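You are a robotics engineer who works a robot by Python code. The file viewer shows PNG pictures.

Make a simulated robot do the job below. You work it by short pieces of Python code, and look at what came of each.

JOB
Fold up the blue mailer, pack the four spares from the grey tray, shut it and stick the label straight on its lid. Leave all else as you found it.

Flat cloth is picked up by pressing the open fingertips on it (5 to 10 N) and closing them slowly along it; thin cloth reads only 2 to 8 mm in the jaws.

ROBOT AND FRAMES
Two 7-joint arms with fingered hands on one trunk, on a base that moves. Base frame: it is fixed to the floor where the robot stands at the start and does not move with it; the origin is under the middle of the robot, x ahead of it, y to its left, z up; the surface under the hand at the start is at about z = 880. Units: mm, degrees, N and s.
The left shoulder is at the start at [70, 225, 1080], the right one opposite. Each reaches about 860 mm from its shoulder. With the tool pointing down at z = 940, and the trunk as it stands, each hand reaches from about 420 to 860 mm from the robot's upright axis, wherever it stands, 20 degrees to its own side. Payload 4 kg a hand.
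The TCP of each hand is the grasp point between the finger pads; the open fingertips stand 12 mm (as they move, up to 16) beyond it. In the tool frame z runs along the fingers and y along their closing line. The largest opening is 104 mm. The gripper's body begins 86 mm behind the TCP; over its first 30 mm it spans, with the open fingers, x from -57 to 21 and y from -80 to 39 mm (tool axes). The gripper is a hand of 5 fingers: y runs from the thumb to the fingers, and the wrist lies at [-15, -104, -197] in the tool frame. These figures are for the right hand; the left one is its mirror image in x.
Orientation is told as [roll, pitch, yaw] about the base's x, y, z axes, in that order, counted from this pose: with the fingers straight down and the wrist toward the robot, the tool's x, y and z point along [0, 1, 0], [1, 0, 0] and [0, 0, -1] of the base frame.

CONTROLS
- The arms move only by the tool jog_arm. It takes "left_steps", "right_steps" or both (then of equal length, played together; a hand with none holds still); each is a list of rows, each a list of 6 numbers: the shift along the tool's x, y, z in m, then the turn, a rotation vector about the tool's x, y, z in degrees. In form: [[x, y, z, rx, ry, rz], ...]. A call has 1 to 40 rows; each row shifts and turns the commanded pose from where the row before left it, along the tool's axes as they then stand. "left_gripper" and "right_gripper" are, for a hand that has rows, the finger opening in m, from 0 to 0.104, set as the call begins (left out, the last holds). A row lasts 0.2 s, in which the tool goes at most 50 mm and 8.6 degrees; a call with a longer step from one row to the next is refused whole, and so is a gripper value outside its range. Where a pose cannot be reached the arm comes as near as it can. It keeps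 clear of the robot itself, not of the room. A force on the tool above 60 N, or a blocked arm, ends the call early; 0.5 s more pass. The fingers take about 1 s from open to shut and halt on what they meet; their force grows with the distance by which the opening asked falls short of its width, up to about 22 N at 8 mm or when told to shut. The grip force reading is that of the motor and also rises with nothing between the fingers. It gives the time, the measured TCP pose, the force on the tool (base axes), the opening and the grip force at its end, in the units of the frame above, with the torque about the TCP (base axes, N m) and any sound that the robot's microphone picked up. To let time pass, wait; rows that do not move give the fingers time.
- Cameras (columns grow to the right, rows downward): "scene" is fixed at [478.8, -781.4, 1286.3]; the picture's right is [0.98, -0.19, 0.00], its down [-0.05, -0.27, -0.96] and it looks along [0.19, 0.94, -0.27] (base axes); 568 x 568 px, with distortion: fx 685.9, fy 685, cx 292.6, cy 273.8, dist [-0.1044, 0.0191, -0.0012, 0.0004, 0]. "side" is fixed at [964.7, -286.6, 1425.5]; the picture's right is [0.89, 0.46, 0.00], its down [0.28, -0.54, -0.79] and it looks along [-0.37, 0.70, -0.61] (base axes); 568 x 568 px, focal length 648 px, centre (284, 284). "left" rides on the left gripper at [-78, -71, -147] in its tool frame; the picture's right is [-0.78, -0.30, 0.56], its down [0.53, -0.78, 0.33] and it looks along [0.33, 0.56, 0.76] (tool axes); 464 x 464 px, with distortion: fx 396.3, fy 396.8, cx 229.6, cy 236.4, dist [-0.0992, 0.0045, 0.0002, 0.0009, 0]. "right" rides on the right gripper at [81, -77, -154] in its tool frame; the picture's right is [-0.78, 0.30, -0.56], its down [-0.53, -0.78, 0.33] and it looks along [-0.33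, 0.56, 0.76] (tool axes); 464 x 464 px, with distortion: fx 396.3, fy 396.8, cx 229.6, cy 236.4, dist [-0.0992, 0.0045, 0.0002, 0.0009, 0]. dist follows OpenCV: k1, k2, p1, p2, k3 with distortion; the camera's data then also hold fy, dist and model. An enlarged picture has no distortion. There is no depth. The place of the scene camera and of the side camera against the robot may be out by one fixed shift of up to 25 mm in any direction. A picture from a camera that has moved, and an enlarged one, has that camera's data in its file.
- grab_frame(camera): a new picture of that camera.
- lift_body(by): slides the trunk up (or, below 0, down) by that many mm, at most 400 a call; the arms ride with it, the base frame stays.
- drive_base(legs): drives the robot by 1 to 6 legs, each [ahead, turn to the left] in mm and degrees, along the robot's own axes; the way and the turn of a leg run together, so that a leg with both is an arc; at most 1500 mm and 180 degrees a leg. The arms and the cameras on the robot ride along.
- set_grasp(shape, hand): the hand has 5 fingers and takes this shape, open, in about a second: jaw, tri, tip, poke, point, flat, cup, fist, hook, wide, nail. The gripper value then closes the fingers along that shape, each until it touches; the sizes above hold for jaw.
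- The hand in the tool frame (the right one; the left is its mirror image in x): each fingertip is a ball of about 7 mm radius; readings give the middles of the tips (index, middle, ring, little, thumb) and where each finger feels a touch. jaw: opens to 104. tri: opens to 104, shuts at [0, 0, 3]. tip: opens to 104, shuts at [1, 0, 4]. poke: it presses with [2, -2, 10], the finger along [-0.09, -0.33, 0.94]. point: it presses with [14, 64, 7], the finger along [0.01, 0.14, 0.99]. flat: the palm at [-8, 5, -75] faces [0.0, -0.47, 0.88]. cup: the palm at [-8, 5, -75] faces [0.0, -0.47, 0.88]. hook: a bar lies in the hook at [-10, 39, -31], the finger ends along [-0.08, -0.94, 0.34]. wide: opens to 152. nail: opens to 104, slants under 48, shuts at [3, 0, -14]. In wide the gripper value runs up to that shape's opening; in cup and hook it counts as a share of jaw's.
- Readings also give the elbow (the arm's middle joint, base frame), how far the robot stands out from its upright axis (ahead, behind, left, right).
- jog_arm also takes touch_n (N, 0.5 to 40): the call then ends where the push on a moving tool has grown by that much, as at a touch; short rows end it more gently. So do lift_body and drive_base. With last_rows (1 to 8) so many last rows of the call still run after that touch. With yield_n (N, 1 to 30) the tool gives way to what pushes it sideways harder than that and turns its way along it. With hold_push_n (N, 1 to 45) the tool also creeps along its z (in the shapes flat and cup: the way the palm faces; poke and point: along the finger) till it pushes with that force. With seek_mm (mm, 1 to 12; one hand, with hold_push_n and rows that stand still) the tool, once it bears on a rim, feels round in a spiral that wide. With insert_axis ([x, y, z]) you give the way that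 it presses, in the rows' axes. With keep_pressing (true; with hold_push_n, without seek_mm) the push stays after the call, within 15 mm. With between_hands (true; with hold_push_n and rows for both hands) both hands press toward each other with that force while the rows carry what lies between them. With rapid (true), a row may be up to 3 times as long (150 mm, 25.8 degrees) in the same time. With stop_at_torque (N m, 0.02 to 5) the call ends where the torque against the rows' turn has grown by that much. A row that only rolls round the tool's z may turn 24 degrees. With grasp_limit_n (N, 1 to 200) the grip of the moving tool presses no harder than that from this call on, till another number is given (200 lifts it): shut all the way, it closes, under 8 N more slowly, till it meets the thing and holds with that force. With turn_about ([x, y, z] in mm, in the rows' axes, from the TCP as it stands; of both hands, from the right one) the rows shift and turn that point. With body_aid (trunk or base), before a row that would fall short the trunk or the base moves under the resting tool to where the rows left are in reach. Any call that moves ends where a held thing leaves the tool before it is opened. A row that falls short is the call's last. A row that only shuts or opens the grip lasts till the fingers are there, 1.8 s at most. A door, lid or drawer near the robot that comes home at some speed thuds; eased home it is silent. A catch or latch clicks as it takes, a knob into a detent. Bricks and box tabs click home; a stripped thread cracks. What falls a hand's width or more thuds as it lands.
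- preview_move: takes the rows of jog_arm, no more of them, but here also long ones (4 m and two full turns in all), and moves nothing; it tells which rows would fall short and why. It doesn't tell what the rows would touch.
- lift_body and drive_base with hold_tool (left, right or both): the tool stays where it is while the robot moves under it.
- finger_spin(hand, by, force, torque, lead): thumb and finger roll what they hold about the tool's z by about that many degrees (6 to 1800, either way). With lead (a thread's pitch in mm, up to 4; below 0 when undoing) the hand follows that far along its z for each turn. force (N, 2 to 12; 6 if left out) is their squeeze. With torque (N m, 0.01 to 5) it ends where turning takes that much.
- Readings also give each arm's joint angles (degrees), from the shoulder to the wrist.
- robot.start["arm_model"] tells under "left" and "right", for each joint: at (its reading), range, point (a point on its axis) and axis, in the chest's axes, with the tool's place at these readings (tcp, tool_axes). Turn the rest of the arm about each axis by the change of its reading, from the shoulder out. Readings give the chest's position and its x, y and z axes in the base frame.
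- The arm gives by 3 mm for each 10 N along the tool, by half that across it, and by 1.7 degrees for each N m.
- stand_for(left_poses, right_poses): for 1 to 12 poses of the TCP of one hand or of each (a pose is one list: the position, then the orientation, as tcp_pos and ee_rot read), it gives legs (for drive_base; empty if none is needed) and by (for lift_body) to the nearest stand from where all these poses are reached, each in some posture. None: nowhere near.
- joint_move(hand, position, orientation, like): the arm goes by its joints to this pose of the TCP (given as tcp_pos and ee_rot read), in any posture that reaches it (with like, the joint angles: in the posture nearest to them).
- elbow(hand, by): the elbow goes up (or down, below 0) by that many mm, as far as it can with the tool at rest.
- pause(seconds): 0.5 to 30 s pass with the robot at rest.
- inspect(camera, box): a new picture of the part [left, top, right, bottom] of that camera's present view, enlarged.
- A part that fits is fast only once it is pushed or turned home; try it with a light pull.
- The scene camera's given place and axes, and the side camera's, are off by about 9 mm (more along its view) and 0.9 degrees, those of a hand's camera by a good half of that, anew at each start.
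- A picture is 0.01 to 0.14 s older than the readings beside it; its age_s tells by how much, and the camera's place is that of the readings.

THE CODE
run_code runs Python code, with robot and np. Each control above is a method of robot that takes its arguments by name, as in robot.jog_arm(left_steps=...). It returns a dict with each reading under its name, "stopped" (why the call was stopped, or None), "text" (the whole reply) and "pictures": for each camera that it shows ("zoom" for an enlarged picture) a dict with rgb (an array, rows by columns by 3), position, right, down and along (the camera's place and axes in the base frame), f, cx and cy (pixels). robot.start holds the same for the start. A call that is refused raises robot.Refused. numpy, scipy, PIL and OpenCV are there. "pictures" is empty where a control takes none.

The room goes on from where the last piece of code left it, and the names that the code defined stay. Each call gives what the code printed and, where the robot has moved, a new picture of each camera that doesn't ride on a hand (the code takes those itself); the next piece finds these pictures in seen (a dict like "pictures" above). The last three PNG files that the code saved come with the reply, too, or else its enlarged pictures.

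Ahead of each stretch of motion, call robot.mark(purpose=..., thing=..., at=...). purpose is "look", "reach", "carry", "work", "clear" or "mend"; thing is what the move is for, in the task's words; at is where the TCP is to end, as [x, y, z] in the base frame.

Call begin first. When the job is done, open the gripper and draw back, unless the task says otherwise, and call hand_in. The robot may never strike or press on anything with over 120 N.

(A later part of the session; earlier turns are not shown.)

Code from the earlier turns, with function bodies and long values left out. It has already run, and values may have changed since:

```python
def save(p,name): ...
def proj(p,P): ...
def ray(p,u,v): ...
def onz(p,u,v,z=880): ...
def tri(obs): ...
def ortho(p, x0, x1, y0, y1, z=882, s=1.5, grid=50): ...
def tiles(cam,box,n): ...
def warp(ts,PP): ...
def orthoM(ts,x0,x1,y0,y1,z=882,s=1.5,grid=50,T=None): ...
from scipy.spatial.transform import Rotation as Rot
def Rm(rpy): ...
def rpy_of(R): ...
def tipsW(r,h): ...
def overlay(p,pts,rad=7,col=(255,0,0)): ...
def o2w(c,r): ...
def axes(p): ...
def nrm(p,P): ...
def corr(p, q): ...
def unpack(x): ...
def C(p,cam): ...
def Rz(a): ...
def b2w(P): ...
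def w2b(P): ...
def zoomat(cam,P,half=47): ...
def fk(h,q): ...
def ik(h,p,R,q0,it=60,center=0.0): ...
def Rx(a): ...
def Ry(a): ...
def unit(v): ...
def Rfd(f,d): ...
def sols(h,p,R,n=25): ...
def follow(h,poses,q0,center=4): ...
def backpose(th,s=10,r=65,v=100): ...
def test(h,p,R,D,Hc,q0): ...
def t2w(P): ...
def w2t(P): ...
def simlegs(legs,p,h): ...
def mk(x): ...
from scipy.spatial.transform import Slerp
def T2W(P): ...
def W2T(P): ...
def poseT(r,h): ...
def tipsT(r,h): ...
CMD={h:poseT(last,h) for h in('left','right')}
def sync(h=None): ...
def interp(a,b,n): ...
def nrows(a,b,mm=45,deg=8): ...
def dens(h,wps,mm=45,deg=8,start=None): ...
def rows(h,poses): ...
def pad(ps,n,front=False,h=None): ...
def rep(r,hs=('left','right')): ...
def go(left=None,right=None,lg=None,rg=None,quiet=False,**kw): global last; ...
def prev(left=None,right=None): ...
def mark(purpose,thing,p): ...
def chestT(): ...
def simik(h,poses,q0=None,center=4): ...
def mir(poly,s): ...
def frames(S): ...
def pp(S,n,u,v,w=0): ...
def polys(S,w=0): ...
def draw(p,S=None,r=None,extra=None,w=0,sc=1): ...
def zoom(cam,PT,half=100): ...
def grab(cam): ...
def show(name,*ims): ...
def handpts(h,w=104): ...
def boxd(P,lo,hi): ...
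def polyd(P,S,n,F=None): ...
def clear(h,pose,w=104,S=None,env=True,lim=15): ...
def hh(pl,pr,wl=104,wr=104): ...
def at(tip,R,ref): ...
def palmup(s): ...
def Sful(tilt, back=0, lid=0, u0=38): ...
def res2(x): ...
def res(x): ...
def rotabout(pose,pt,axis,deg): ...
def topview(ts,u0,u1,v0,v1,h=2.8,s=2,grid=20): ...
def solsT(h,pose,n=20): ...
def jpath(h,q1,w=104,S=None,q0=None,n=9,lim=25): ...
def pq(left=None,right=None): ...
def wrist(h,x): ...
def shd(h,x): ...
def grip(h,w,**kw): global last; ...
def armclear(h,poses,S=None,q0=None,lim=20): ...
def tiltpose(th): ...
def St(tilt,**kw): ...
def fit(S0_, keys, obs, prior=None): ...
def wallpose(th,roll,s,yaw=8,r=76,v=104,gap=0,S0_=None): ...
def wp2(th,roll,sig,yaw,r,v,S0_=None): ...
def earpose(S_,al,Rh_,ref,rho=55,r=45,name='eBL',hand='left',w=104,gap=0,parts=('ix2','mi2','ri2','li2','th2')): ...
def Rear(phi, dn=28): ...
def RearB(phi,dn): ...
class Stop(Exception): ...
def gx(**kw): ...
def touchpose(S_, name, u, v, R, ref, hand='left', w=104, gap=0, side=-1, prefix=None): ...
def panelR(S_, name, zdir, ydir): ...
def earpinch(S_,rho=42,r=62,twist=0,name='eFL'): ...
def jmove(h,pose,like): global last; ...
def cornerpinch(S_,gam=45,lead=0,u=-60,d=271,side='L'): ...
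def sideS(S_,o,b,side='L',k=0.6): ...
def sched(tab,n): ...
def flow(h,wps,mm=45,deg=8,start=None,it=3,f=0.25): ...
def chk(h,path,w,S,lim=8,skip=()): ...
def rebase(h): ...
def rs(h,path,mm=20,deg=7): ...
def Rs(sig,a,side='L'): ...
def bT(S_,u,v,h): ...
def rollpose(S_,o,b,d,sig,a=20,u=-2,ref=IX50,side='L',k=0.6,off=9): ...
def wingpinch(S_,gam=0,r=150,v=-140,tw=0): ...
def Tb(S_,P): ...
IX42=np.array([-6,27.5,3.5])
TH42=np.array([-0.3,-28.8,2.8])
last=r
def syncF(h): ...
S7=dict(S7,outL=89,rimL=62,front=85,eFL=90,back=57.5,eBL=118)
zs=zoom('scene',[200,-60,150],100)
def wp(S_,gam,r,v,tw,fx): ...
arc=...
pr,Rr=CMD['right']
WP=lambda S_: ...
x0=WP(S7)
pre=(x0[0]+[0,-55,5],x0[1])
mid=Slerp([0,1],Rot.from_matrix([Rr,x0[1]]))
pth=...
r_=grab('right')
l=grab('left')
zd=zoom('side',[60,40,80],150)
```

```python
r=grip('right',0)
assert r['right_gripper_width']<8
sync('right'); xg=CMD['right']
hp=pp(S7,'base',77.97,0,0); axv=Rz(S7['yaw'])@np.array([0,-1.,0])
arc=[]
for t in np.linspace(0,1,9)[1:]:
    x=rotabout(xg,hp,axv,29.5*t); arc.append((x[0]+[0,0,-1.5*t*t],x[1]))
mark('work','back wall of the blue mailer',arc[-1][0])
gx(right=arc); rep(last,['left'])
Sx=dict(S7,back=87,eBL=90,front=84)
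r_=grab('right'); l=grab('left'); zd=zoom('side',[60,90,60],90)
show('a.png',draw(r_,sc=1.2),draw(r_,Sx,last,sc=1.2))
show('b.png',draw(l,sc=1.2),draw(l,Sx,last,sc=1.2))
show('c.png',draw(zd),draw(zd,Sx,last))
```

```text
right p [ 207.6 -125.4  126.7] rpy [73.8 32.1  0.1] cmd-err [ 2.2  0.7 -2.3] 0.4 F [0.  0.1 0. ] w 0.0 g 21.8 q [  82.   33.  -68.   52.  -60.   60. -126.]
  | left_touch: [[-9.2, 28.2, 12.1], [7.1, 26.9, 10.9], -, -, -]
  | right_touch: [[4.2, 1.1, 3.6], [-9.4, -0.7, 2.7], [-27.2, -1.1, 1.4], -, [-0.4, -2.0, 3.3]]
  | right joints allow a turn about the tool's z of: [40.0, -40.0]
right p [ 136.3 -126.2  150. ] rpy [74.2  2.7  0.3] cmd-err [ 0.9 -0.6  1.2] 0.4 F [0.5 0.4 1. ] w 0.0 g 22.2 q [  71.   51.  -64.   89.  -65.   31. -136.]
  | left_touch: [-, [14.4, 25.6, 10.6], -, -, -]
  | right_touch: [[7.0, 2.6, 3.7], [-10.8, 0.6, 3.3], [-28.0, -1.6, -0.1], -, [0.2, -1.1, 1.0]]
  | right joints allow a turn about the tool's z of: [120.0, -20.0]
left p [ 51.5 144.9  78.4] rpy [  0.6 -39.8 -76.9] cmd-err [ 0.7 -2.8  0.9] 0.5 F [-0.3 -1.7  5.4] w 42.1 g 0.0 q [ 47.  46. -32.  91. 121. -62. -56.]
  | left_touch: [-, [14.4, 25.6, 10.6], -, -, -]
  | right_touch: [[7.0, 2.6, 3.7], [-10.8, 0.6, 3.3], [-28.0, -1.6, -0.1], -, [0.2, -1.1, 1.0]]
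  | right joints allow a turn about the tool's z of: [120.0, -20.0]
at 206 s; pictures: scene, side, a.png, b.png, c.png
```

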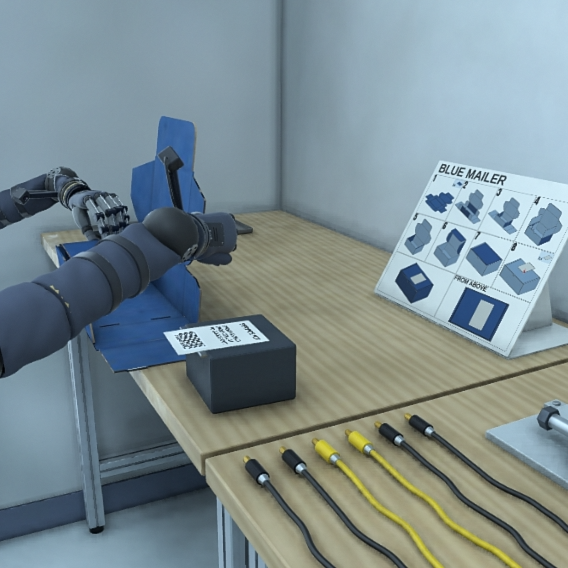

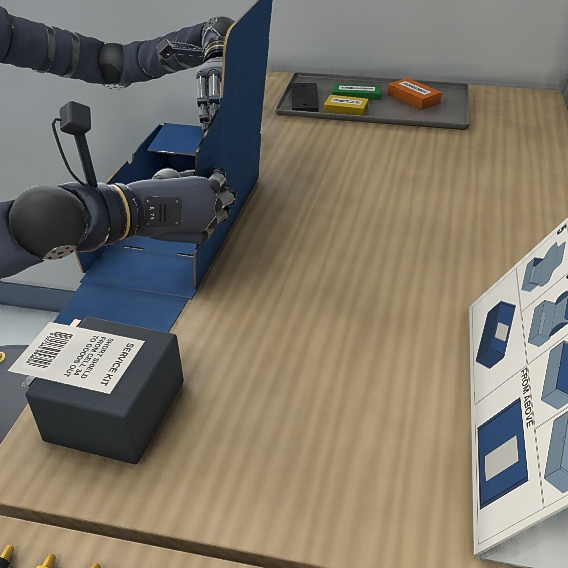

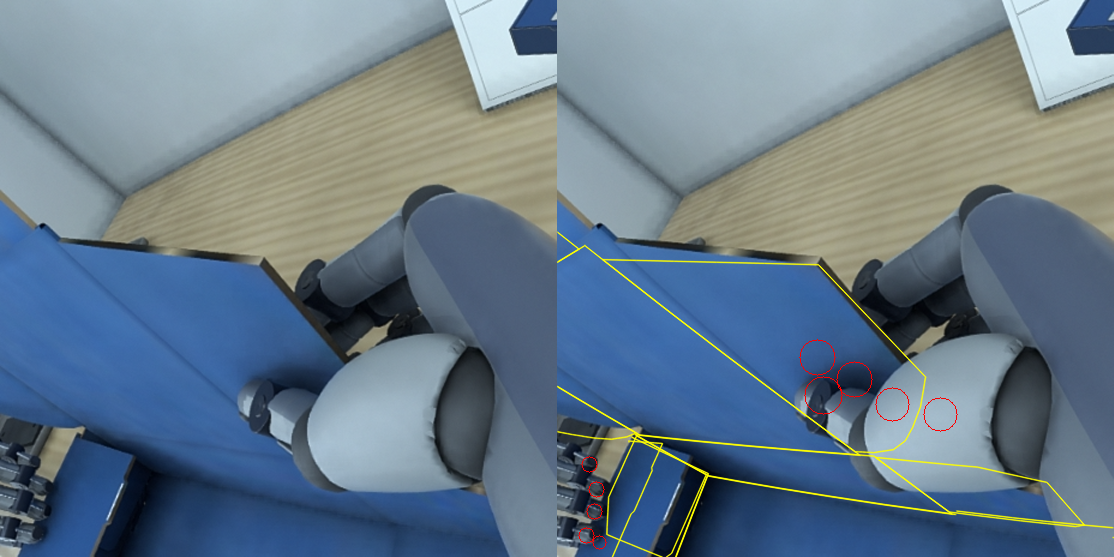

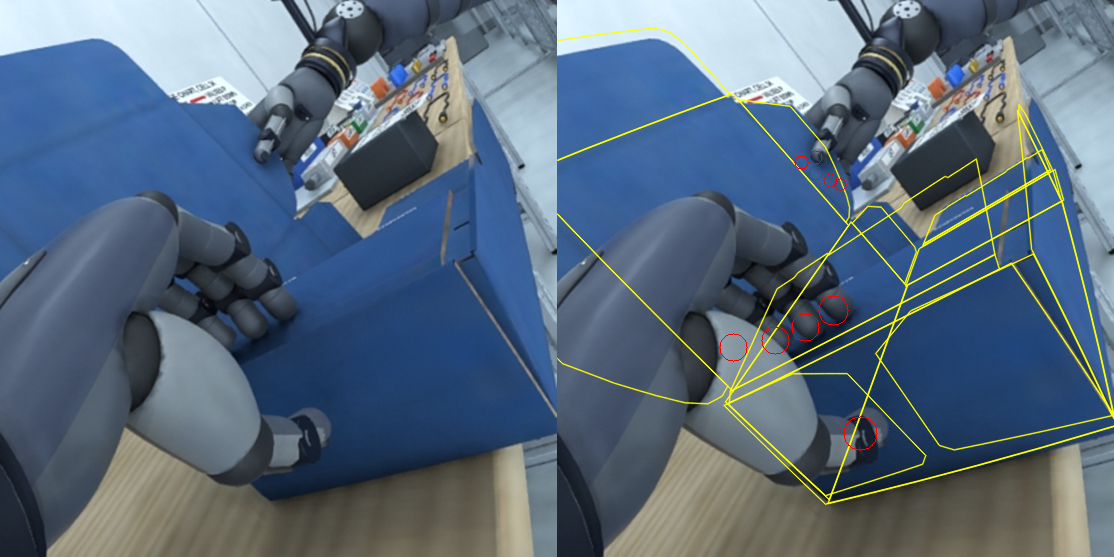

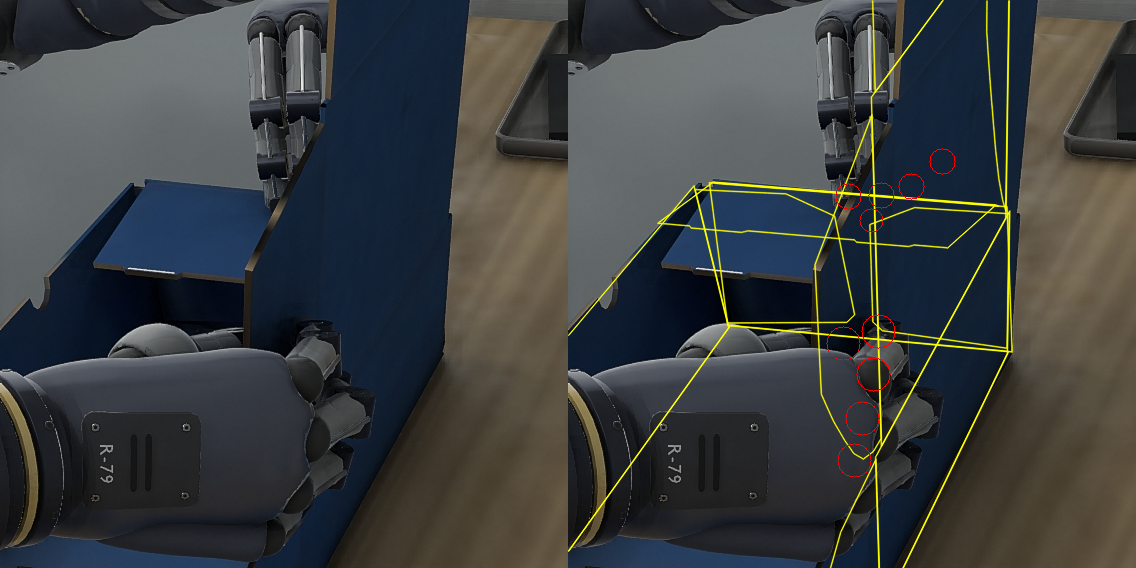

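```python
obs=[(r_,'inL',72.5,292.2,135/1.2,457/1.2),(r_,'inL',75.5,210.9,80/1.2,432/1.2),(r_,'lid',313.9,-110.9,43/1.2,229/1.2),(r_,'wR',281.3,-184.4,262/1.2,260/1.2),
(l,'inL',-72.5,292.2,450/1.2,193/1.2),(l,'outL',-79.9,204.5,456/1.2,262/1.2),(l,'outL',79.9,121.9,270/1.2,500/1.2),(l,'front',-160.9,119.4,474/1.2,257/1.2),(l,'eFR',-142.6,-193.3,471/1.2,99/1.2),
(zd,'inL',-72.5,292.2,95,266),(zd,'back',160.4,119.4,450,214),(zd,'lid',313.9,-110.9,327,104),(zd,'front',-160.9,119.4,135,185),(zd,'wR',281.3,-184.4,248,268)]
S8=fit(dict(Sx,rimL=85,inL=25,wR=5,lid=0),['u','v','yaw','front','back','lid','wR','outL','rimL','inL'],obs,prior={'rimL':0.05,'inL':0.05,'lid':0.3})
za=zoom('scene',[60,20,100],130); zr=zoom('right',bT(S8,60,100,60),60)
show('a.png',draw(l,S8,last,sc=1.2),draw(zd,S8,last))
show('b.png',draw(za,S8,last),draw(zr),draw(zr,S8))
print(Tb(S8,tipsT(last,'left')).round(1))
for n,c in (('eBL',[(155.45,169.15)]),('eFL',[(-155.45,169.15)]),('inL',[(75.5,210.9),(72.5,292.2)]),('outL',[(79.9,204.5)])):
    print(n,[Tb(S8,pp(S8,n,*x)).round(1) for x in c])
```

```text
{'u': 46.8, 'v': 19.2, 'yaw': -1.7, 'front': 83.2, 'back': 84.7, 'lid': -1.7, 'wR': 2.3, 'outL': 92.2, 'rimL': 57.6, 'inL': 34.8} res 9.2
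[[  1.3 101.7  92.9]
 [ 17.3 105.4  93.1]
 [ 31.8 111.4  96.9]
 [ 45.7 120.9 107.1]
 [ -4.6 146.6  58.4]]
eBL [array([ 35.4, 119.2,  83.2])]
eFL [array([-38. , 119.2,  83.8])]
inL [array([ 75.5, 113.2,  87.2]), array([72.5, 32.1, 80.7])]
outL [array([ 79.9, 118.7,  84. ])]
at 206 s; pictures: a.png, b.png
```

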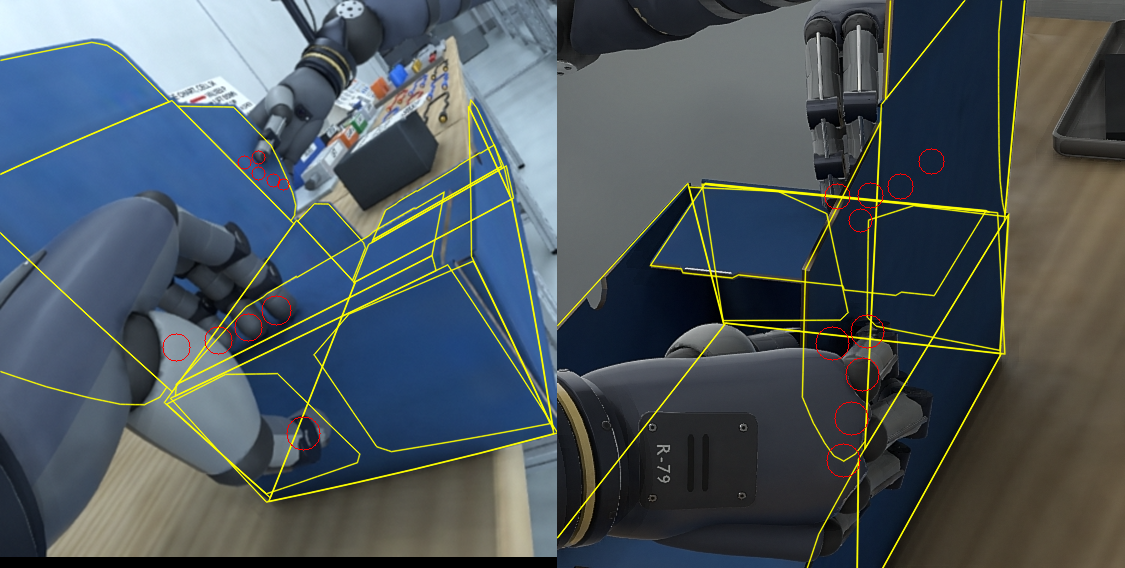

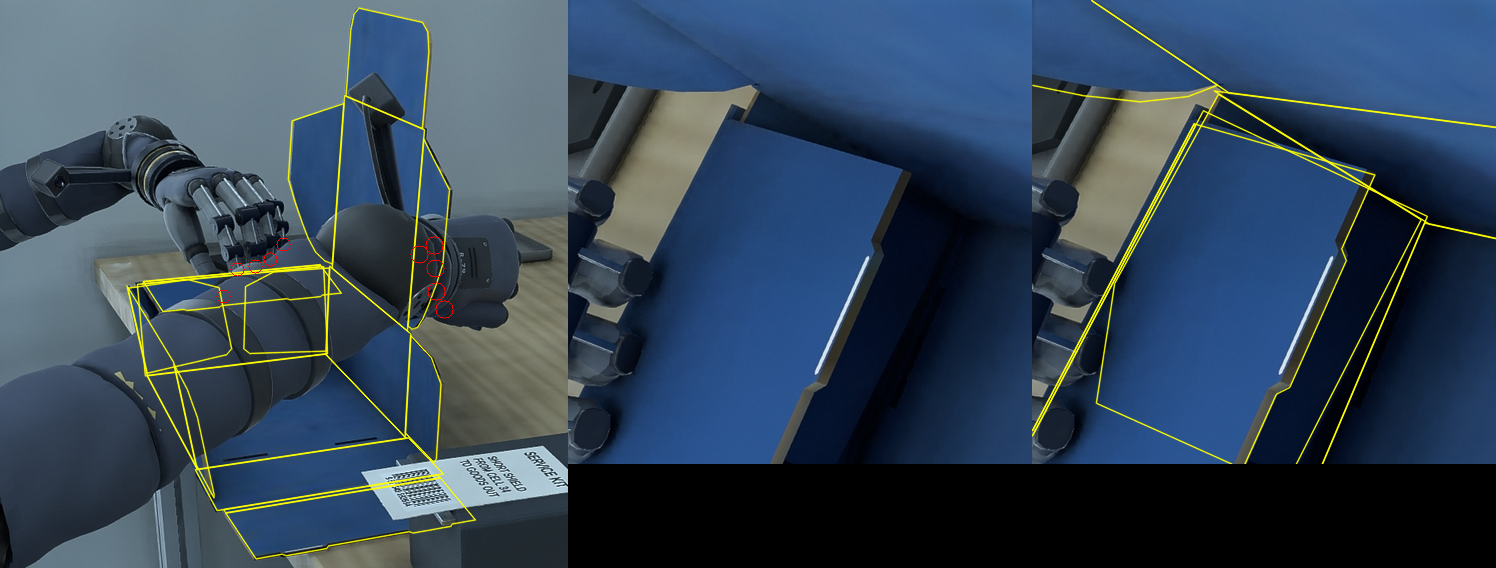

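```python
S8=dict(S8,outL=90,rimL=75,inL=20,lid=0)
Ry0=Rz(S8['yaw'])
W=[at(bT(S8,-6,132,56),Ry0@Rs(30,13),TH42),at(bT(S8,-8,131.5,54),Ry0@Rs(17,10),TH42),at(bT(S8,-10,131.5,44),Ry0@Rs(5,7),TH42),at(bT(S8,-10,131.5,28),Ry0@Rs(0,5),TH42)]
for x,ab in zip(W,(195,212,232,242)): print(Tb(S8,x[0]+x[1]@IX42).round(1),clear('left',x,42,dict(S8,back=87,rimL=80,inL=ab-170),lim=14))
pL=flow('left',W,mm=8,deg=4.5,it=2); print(len(pL),pq(left=pL))
hp=pp(S8,'base',77.97,0,0); axv=Rz(S8['yaw'])@np.array([0,-1.,0])
pR=[rotabout(CMD['right'],hp,axv,a) for a in (1.5,3)]
mark('work','left inner wall of the blue mailer',W[-1][0])
r=go(left=pL,right=pR)
print(Tb(S8,tipsT(last,'left')).round(1))
Sx=dict(S8,back=87,rimL=80,inL=72)
r_=grab('right'); l=grab('left'); zr=zoom('right',bT(S8,40,100,40),70)
show('a.png',draw(l,sc=1.2),draw(l,Sx,last,sc=1.2))
show('b.png',draw(zr),draw(zr,Sx,last))
```

```text
[-0.5 82.9 83.5] {'eFL': (5, 'th2'), 'eBL': (9, 'th2'), 'outL': (1, 'th2'), 'rimL': (12, 'li2'), 'inL': (-3, 'mi2')}
[-4.2 77.3 69.8] {'eFL': (4, 'th2'), 'eBL': (10, 'th2'), 'outL': (1, 'th2'), 'rimL': (12, 'th1'), 'inL': (-3, 'mi2')}
[-8.8 75.1 48.2] {'eFL': (3, 'th2'), 'eBL': (11, 'th2'), 'outL': (1, 'th2'), 'rimL': (7, 'th1'), 'inL': (-1, 'mi2')}
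[-10.8  74.9  27.3] {'eFL': (3, 'th2'), 'eBL': (10, 'th2'), 'outL': (1, 'th2'), 'rimL': (3, 'th0'), 'inL': (-1, 'mi2')}
11 every row is in reach
left p [ 44.1 121.9  29.9] rpy [  0.4   0.3 -86.5] cmd-err [ 1.4 -0.3 -0.9] 0.5 F [-0.   2.1  3. ] w 41.4 g 0.0 q [ 71.  37. -56.  86.  98. -83. -42.]
right p [ 127.1 -125.9  150.5] rpy [73.7 -0.3  0.2] cmd-err [-0.6 -0.5  1.1] 0.1 F [ 0.2 -0.6 -1.2] w 0.0 g 21.2 q [  70.   53.  -64.   92.  -65.   28. -137.]
  | left_touch: [[-5.5, 21.7, 8.3], [10.8, 23.2, 8.3], -, -, [-1.1, -23.5, 3.1]]
  | right_touch: [[7.9, 2.3, 4.0], [-11.2, 1.5, 3.0], [-27.8, -0.2, -0.1], -, [-1.0, -1.4, 1.6]]
  | left joints allow a turn about the tool's z of: [120.0, -210.0]
  | right joints allow a turn about the tool's z of: [130.0, -20.0]
[[ -9.1  74.9  25.9]
 [  6.9  75.8  25.9]
 [ 22.9  76.4  29.9]
 [ 38.9  75.6  41.2]
 [ -8.7 131.5  27. ]]
at 210 s; pictures: scene, side, a.png, b.png
```

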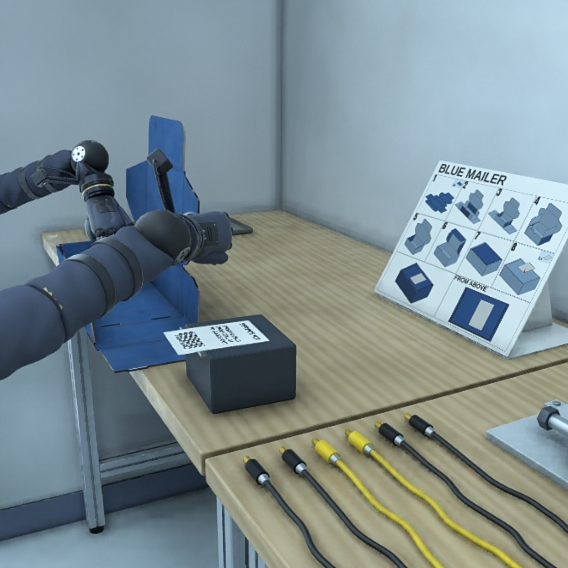

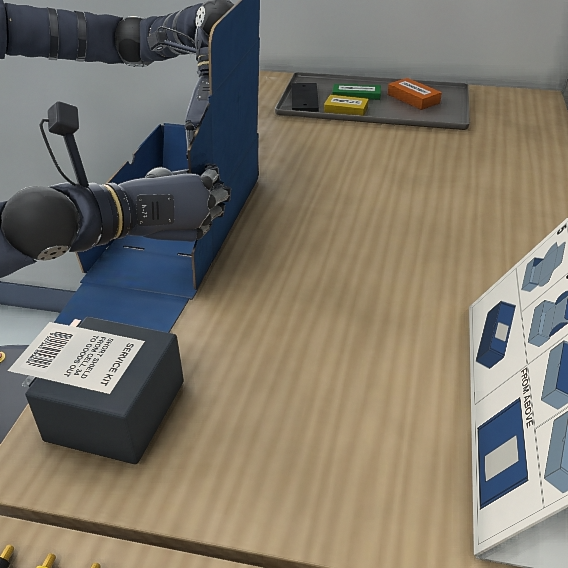

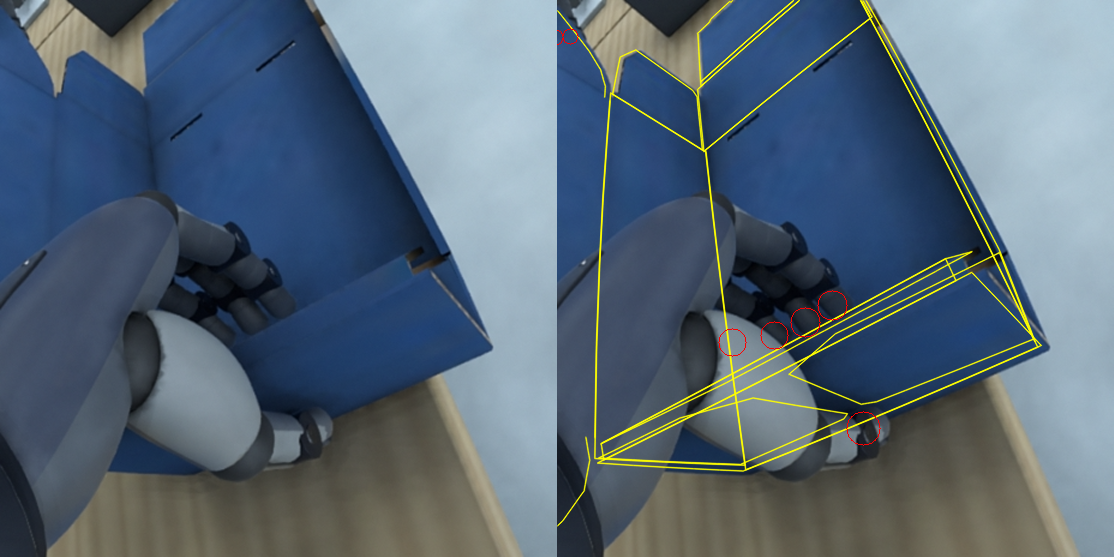

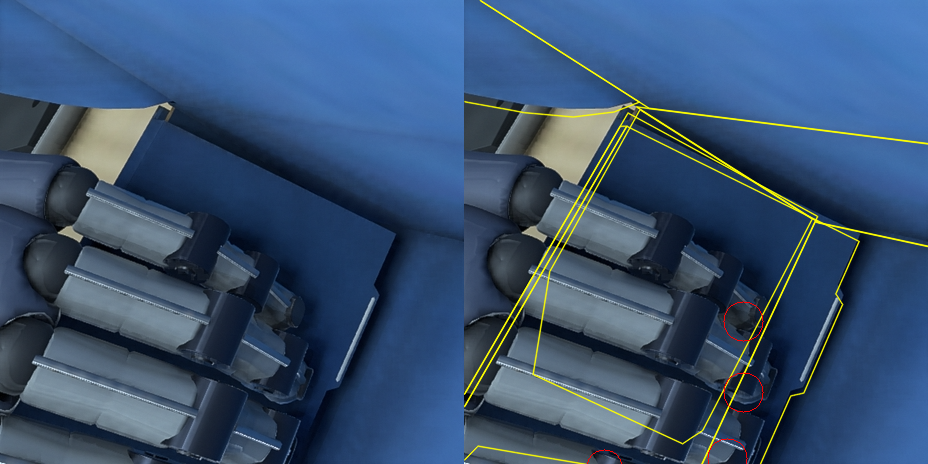

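```python
sync('left'); p,R=CMD['left']; tb=Tb(S8,p); print(tb.round(1))
xq=(bT(S8,tb[0],119.2,tb[2]),Rz(S8['yaw'])@Rs(0,2))
mark('work','left inner wall of the blue mailer',xq[0])
r=go(left=interp(CMD['left'],xq,2)+[xq]*5,lg=0); rep(last,['right'])
print(Tb(S8,tipsT(last,'left')).round(1))
Sx=dict(S8,back=88,rimL=90,inL=90)
r_=grab('right'); l=grab('left'); zr=zoom('right',bT(S8,40,100,40),70); zl=zoom('left',bT(S8,-60,119,70),70)
show('a.png',draw(l,sc=1.2),draw(zl),draw(zl,Sx))
show('b.png',draw(zr),draw(zr,Sx,last))
```

```text
[ -5.8 102.6  29.9]
left p [ 44.2 139.3  27.3] rpy [ -0.6   0.1 -89.6] cmd-err [-0.5  0.7 -2.6] 0.6 F [-1.1  2.5  0.1] w 14.4 g 22.1 q [ 71.  38. -56.  84. 100. -86. -47.]
  | left_touch: [[-5.2, 6.3, 2.7], [10.3, 6.7, 2.5], -, [41.9, 8.3, -12.4], [-1.2, -2.7, -0.2]]
  | right_touch: [[8.2, 1.9, 4.0], [-11.5, 1.5, 2.6], [-27.2, 0.1, -0.1], -, [0.2, -1.4, 1.9]]
  | left joints allow a turn about the tool's z of: [120.0, -230.0]
right p [ 127.2 -125.9  150.7] rpy [73.7 -0.6 -0.1] cmd-err [-0.5 -0.5  1.3] 0.3 F [ 1.  -3.4  0.1] w 0.0 g 21.8 q [  70.   53.  -64.   92.  -65.   28. -137.]
  | left_touch: [[-5.2, 6.3, 2.7], [10.3, 6.7, 2.5], -, [41.9, 8.3, -12.4], [-1.2, -2.7, -0.2]]
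  | right_touch: [[8.2, 1.9, 4.0], [-11.5, 1.5, 2.6], [-27.2, 0.1, -0.1], -, [0.2, -1.4, 1.9]]
  | left joints allow a turn about the tool's z of: [120.0, -230.0]
[[-12.2 108.7  24.5]
 [  4.6 107.6  25. ]
 [ 21.8 105.   27.4]
 [ 35.8 108.8  38.5]
 [ -7.9 128.1  27.9]]
at 212 s; pictures: scene, side, a.png, b.png
```

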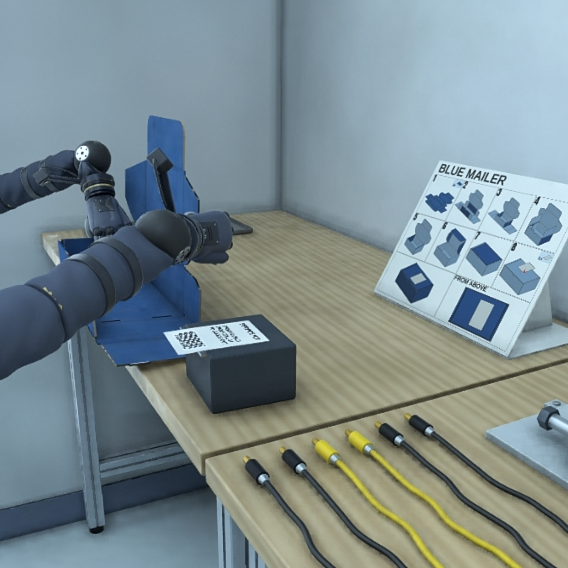

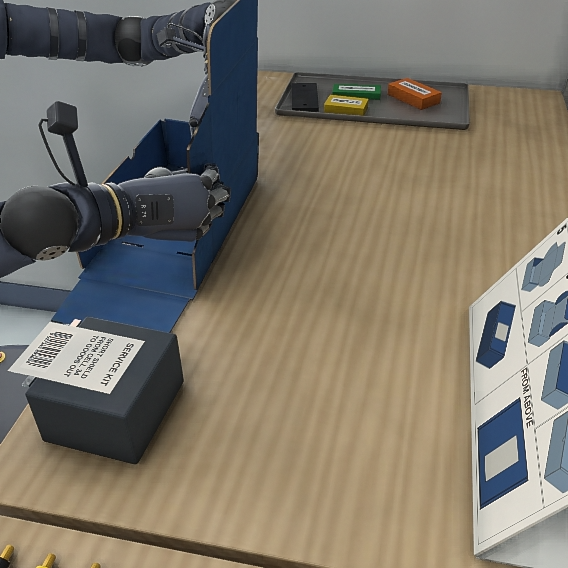

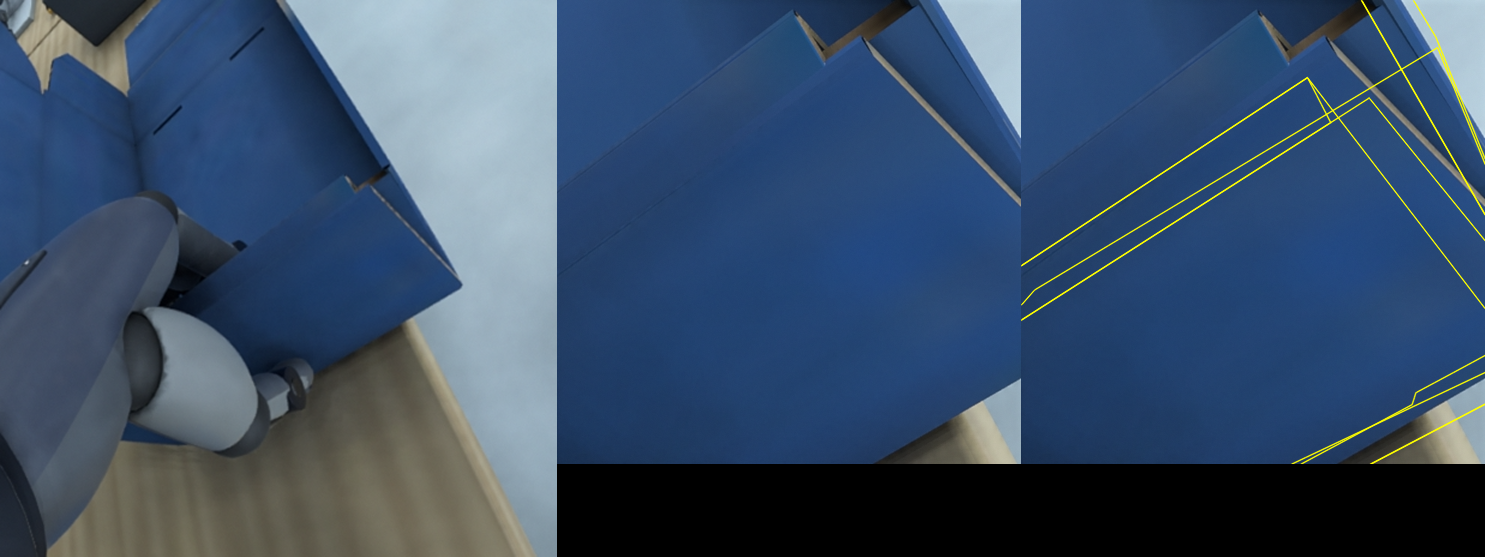

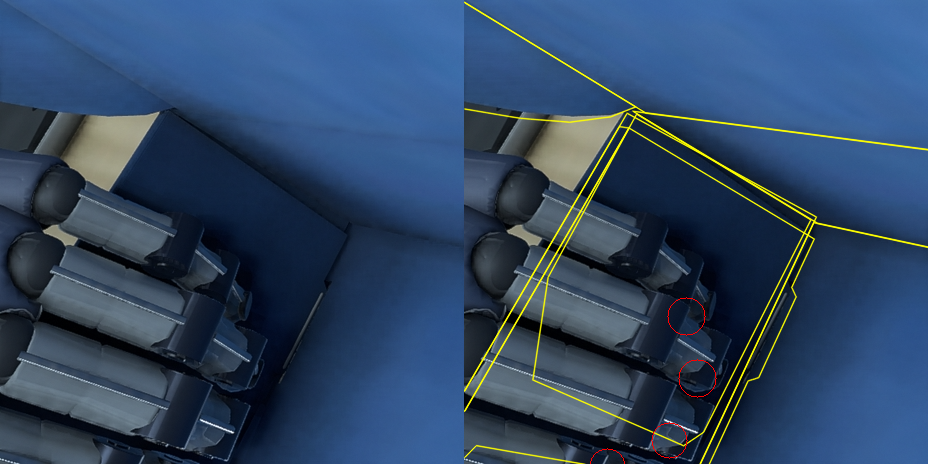

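```python
p,R=CMD['left']
mark('work','left inner wall of the blue mailer (press tabs home)',p+[0,0,-8])
r=go(left=interp(CMD['left'],(p+[0,0,-9],R),3)+[(p+[0,0,-9],R)]*2); rep(last,['right'])
print([x for x in r['text'].split('\n') if 'sound' in x or 'click' in x]); print([k for k in r.keys()])
r_=grab('right'); l=grab('left'); zr=zoom('right',bT(S8,40,110,20),40); zl=zoom('left',bT(S8,-60,119,70),70)
show('a.png',draw(l,sc=1.2),draw(zl),draw(zl,Sx))
show('b.png',draw(zr),draw(zr,Sx,last))
```

```text
left p [ 45.  140.1  21.9] rpy [ -0.2   0.  -89.6] cmd-err [0.4 1.6 1. ] 0.2 F [-0.8  2.5  3.4] w 10.6 g 21.7 q [ 70.  38. -56.  84. 100. -85. -48.]
  | left_touch: [[-4.9, 5.7, 3.7], [10.6, 7.2, 2.7], [28.2, 6.8, -0.6], [41.7, 6.9, -12.7], [-0.7, -3.0, 0.8]]
  | right_touch: [[7.7, 2.2, 4.1], [-11.5, 1.1, 2.6], [-26.6, -0.9, -0.8], -, [0.6, -1.6, 1.8]]
  | left joints allow a turn about the tool's z of: [120.0, -230.0]
right p [ 126.7 -126.2  149.8] rpy [73.8 -0.5  0.3] cmd-err [-1.  -0.8  0.4] 0.2 F [ 0.7 -1.8 -0.8] w 0.0 g 21.9 q [  70.   53.  -64.   92.  -65.   28. -137.]
  | left_touch: [[-4.9, 5.7, 3.7], [10.6, 7.2, 2.7], [28.2, 6.8, -0.6], [41.7, 6.9, -12.7], [-0.7, -3.0, 0.8]]
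  | right_touch: [[7.7, 2.2, 4.1], [-11.5, 1.1, 2.6], [-26.6, -0.9, -0.8], -, [0.6, -1.6, 1.8]]
  | left joints allow a turn about the tool's z of: [120.0, -230.0]
[]
['stopped', 'text', 'clock', 'left_tcp_pos', 'left_ee_rot', 'left_contact_force', 'left_mean force', 'left_torque', 'left_gripper_width', 'left_grip_force', 'left_shape', 'left_fingertips', 'left_touch', 'left_joint angles', 'left_elbow', 'right_tcp_pos', 'right_ee_rot', 'right_contact_force', 'right_mean force', 'right_torque', 'right_gripper_width', 'right_grip_force', 'right_shape', 'right_fingertips', 'right_touch', 'right_joint angles', 'right_elbow', "left joints allow a turn about the tool's z of", 'trunk travel left (down, up)', 'robot x, y, heading', 'stands out', 'chest position', 'chest axes', 'pictures']
at 213 s; pictures: scene, side, a.png, b.png
```

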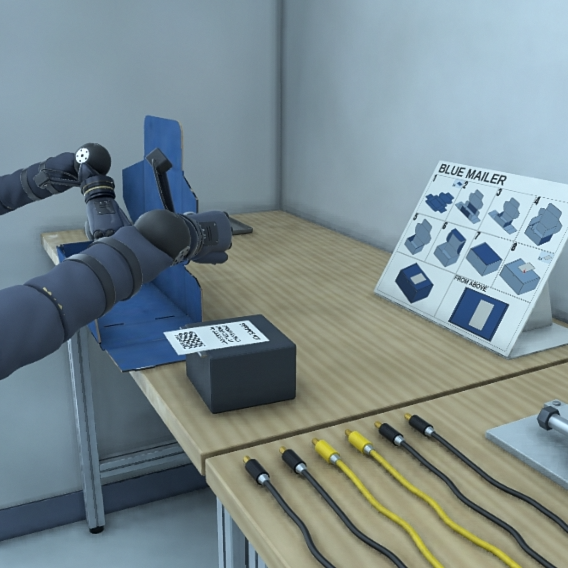

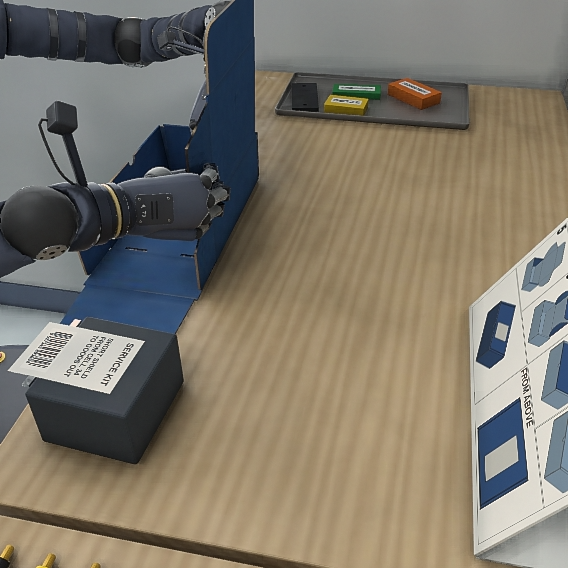

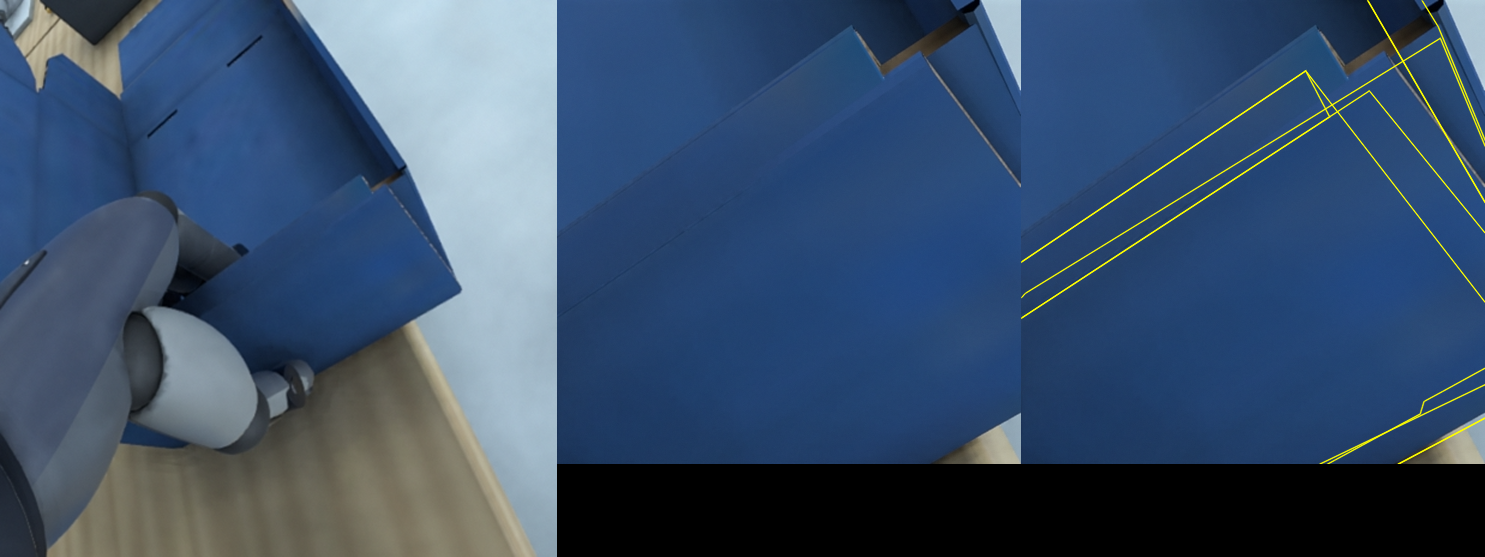

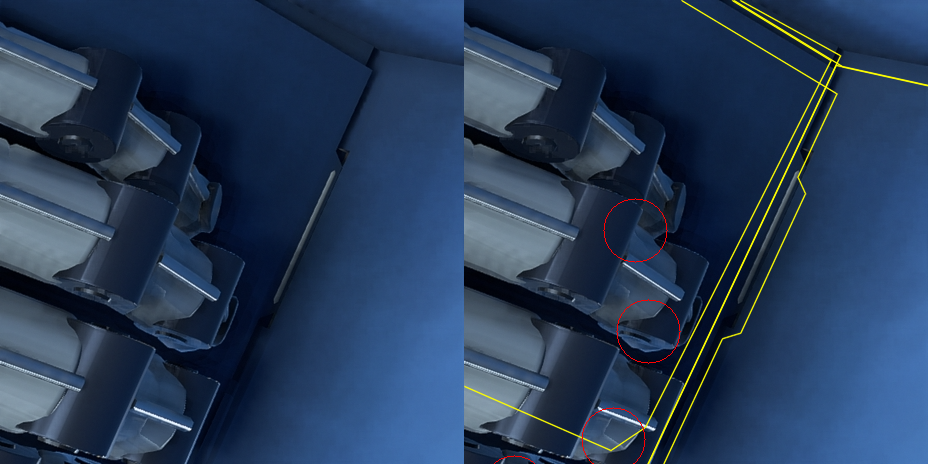

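```python
zs=zoom('side',[30,-100,20],60); za=zoom('scene',[30,-100,20],60); zl2=zoom('left',bT(S8,-70,119,40),100)
show('a.png',draw(zs),draw(za),draw(zl2))
```

```text
at 213 s; pictures: a.png
```

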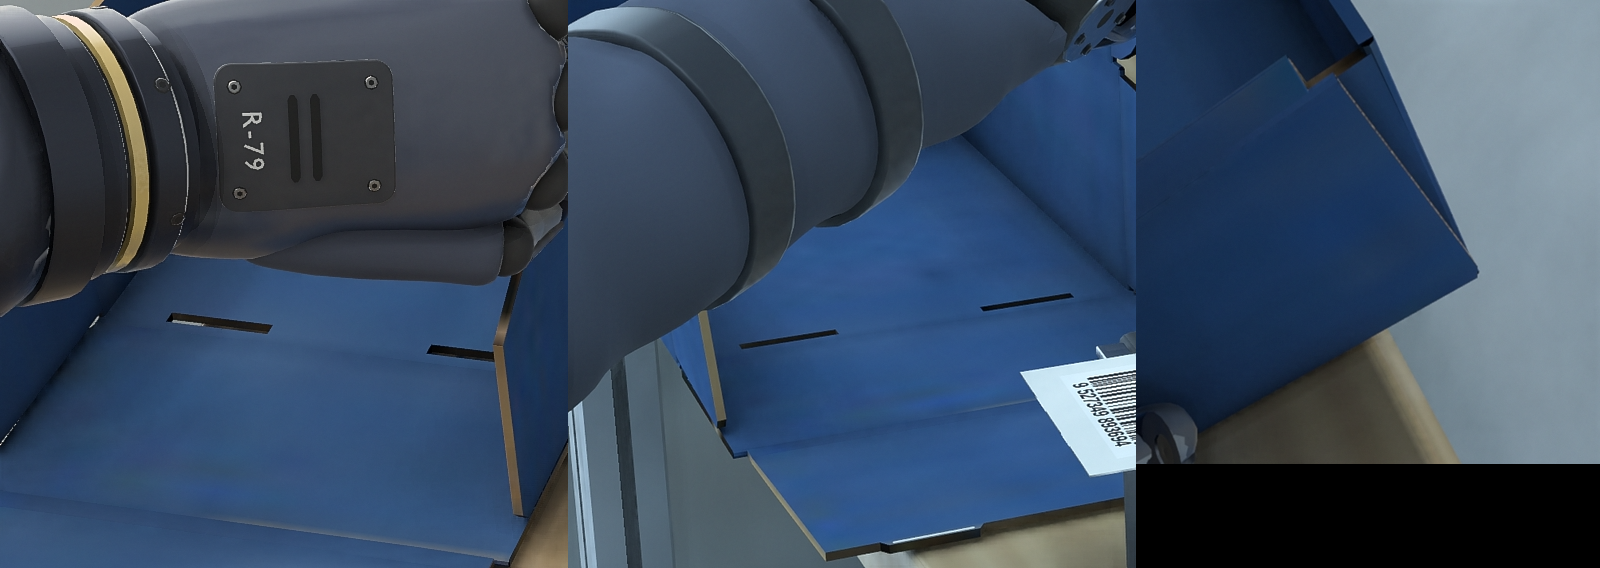

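```python
obs=[(zs,'base',-41.6,-116,219,322),(za,'base',-41.6,-116,220,339),(za,'base',41.6,-116,459,302),(za,'inR',-72.5,-292.2,259,555),(zl2,'outL',-79.9,121.9,338,270),(zl2,'outL',-79.9,204.5,198,75),(zl2,'inL',-75.5,210.9,154,60),(zl2,'front',-160.9,119.4,234,42),
(l,'base',-41.6,-116,244/1.2,51/1.2),(l,'base',41.6,-116,162/1.2,123/1.2),(zr,'inL',72.5,292.2,371,70),(zs,'eBR',142.6,-193.3,500,344),(zs,'eBR',85.9,-193.3,518,513)]
S9=fit(dict(Sx,h=0,roll=0,pitch=0),['u','v','yaw','h','roll','pitch','front','back','outL','rimL','inL'],obs,prior={'rimL':0.05,'inL':0.05,'h':0.3})
show('a.png',draw(zl2,S9),draw(zr,S9),draw(za,S9))
print([pp(S9,'base',a,b).round(1) for a in(-78,78) for b in (-122,122)])
```

```text
{'u': 48.6, 'v': 17.7, 'yaw': -0.5, 'h': 0.9, 'roll': 0.1, 'pitch': 0.9, 'front': 83.4, 'back': 86.7, 'outL': 89.0, 'rimL': 58.9, 'inL': 114.8} res 4.2
[array([ -30.5, -103.5,    0.9]), array([-28.2, 140.5,   1.3]), array([ 125.4, -105. ,    3.4]), array([127.7, 139. ,   3.8])]
at 213 s; pictures: a.png
```

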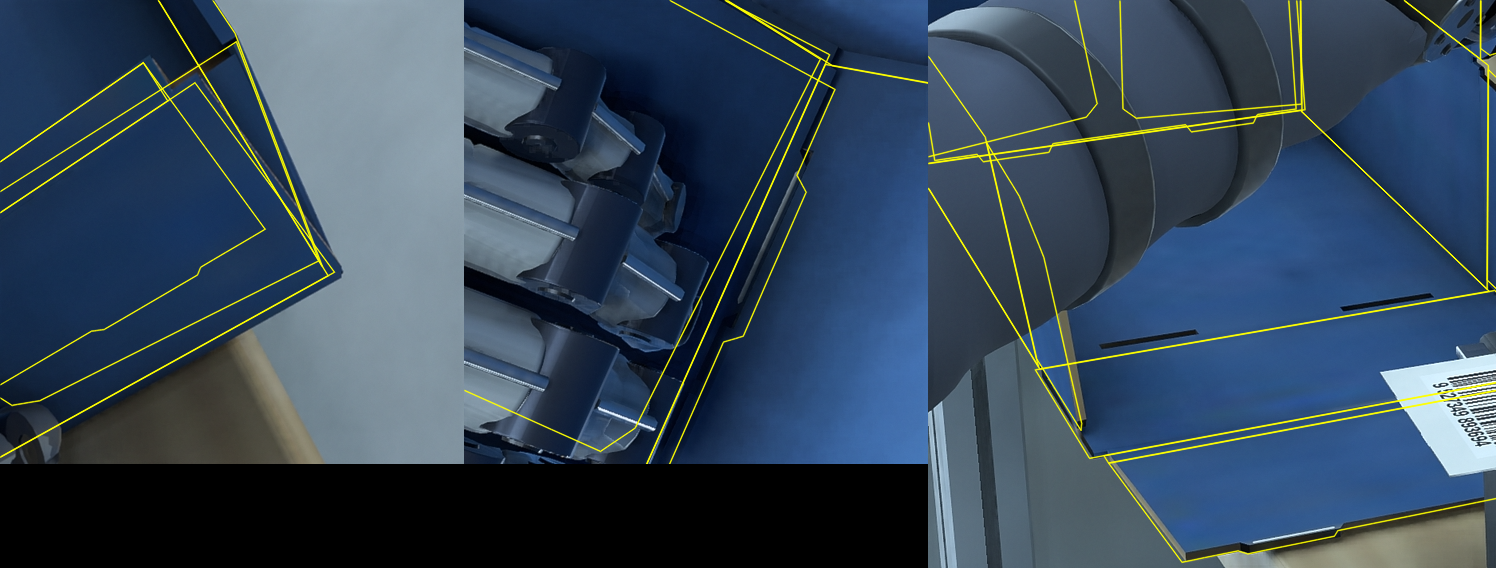

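```python
p,R=CMD['left']
r=go(left=interp(CMD['left'],(p+[0,0,-8],R),3)+[(p+[0,0,-8],R)]*2); rep(last,['right'])
print(r['left_mean force'],Tb(S9,tipsT(last,'left')).round(1))
zr=zoom('right',bT(S8,40,110,20),40); zl2=zoom('left',bT(S8,-70,119,40),100)
show('a.png',draw(zl2),draw(zl2,S9),draw(zr))
```

```text
left p [ 45.4 138.6  22. ] rpy [  0.2  -0.3 -89.6] cmd-err [0.8 0.1 9.1] 0.4 F [ 0.5  4.4 17.3] w 11.0 g 22.9 q [ 70.  38. -55.  84.  99. -85. -48.]
  | left_touch: [[-4.9, 6.2, 2.9], [10.8, 6.4, 2.0], [27.7, 7.1, -1.5], [42.6, 7.7, -11.9], [-1.4, -3.5, 0.7]]
  | right_touch: [[9.2, 2.6, 4.9], [-10.4, 0.5, 3.1], [-27.1, 0.7, -0.2], -, [-0.2, -0.6, 2.3]]
  | left joints allow a turn about the tool's z of: [120.0, -210.0]
right p [ 126.1 -126.2  150.8] rpy [73.8 -0.5  0.3] cmd-err [-1.6 -0.8  1.4] 0.2 F [ 0.4 -1.2  1. ] w 0.0 g 22.0 q [  70.   53.  -64.   92.  -65.   28. -137.]
  | left_touch: [[-4.9, 6.2, 2.9], [10.8, 6.4, 2.0], [27.7, 7.1, -1.5], [42.6, 7.7, -11.9], [-1.4, -3.5, 0.7]]
  | right_touch: [[9.2, 2.6, 4.9], [-10.4, 0.5, 3.1], [-27.1, 0.7, -0.2], -, [-0.2, -0.6, 2.3]]
  | left joints allow a turn about the tool's z of: [120.0, -210.0]
[-0.92, 3.19, 16.96] [[ -8.9 111.2  18.4]
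 [  6.6 110.1  20.6]
 [ 23.8 109.   23.3]
 [ 37.4 109.2  34.3]
 [ -5.  128.4  21.2]]
at 214 s; pictures: scene, side, a.png
```

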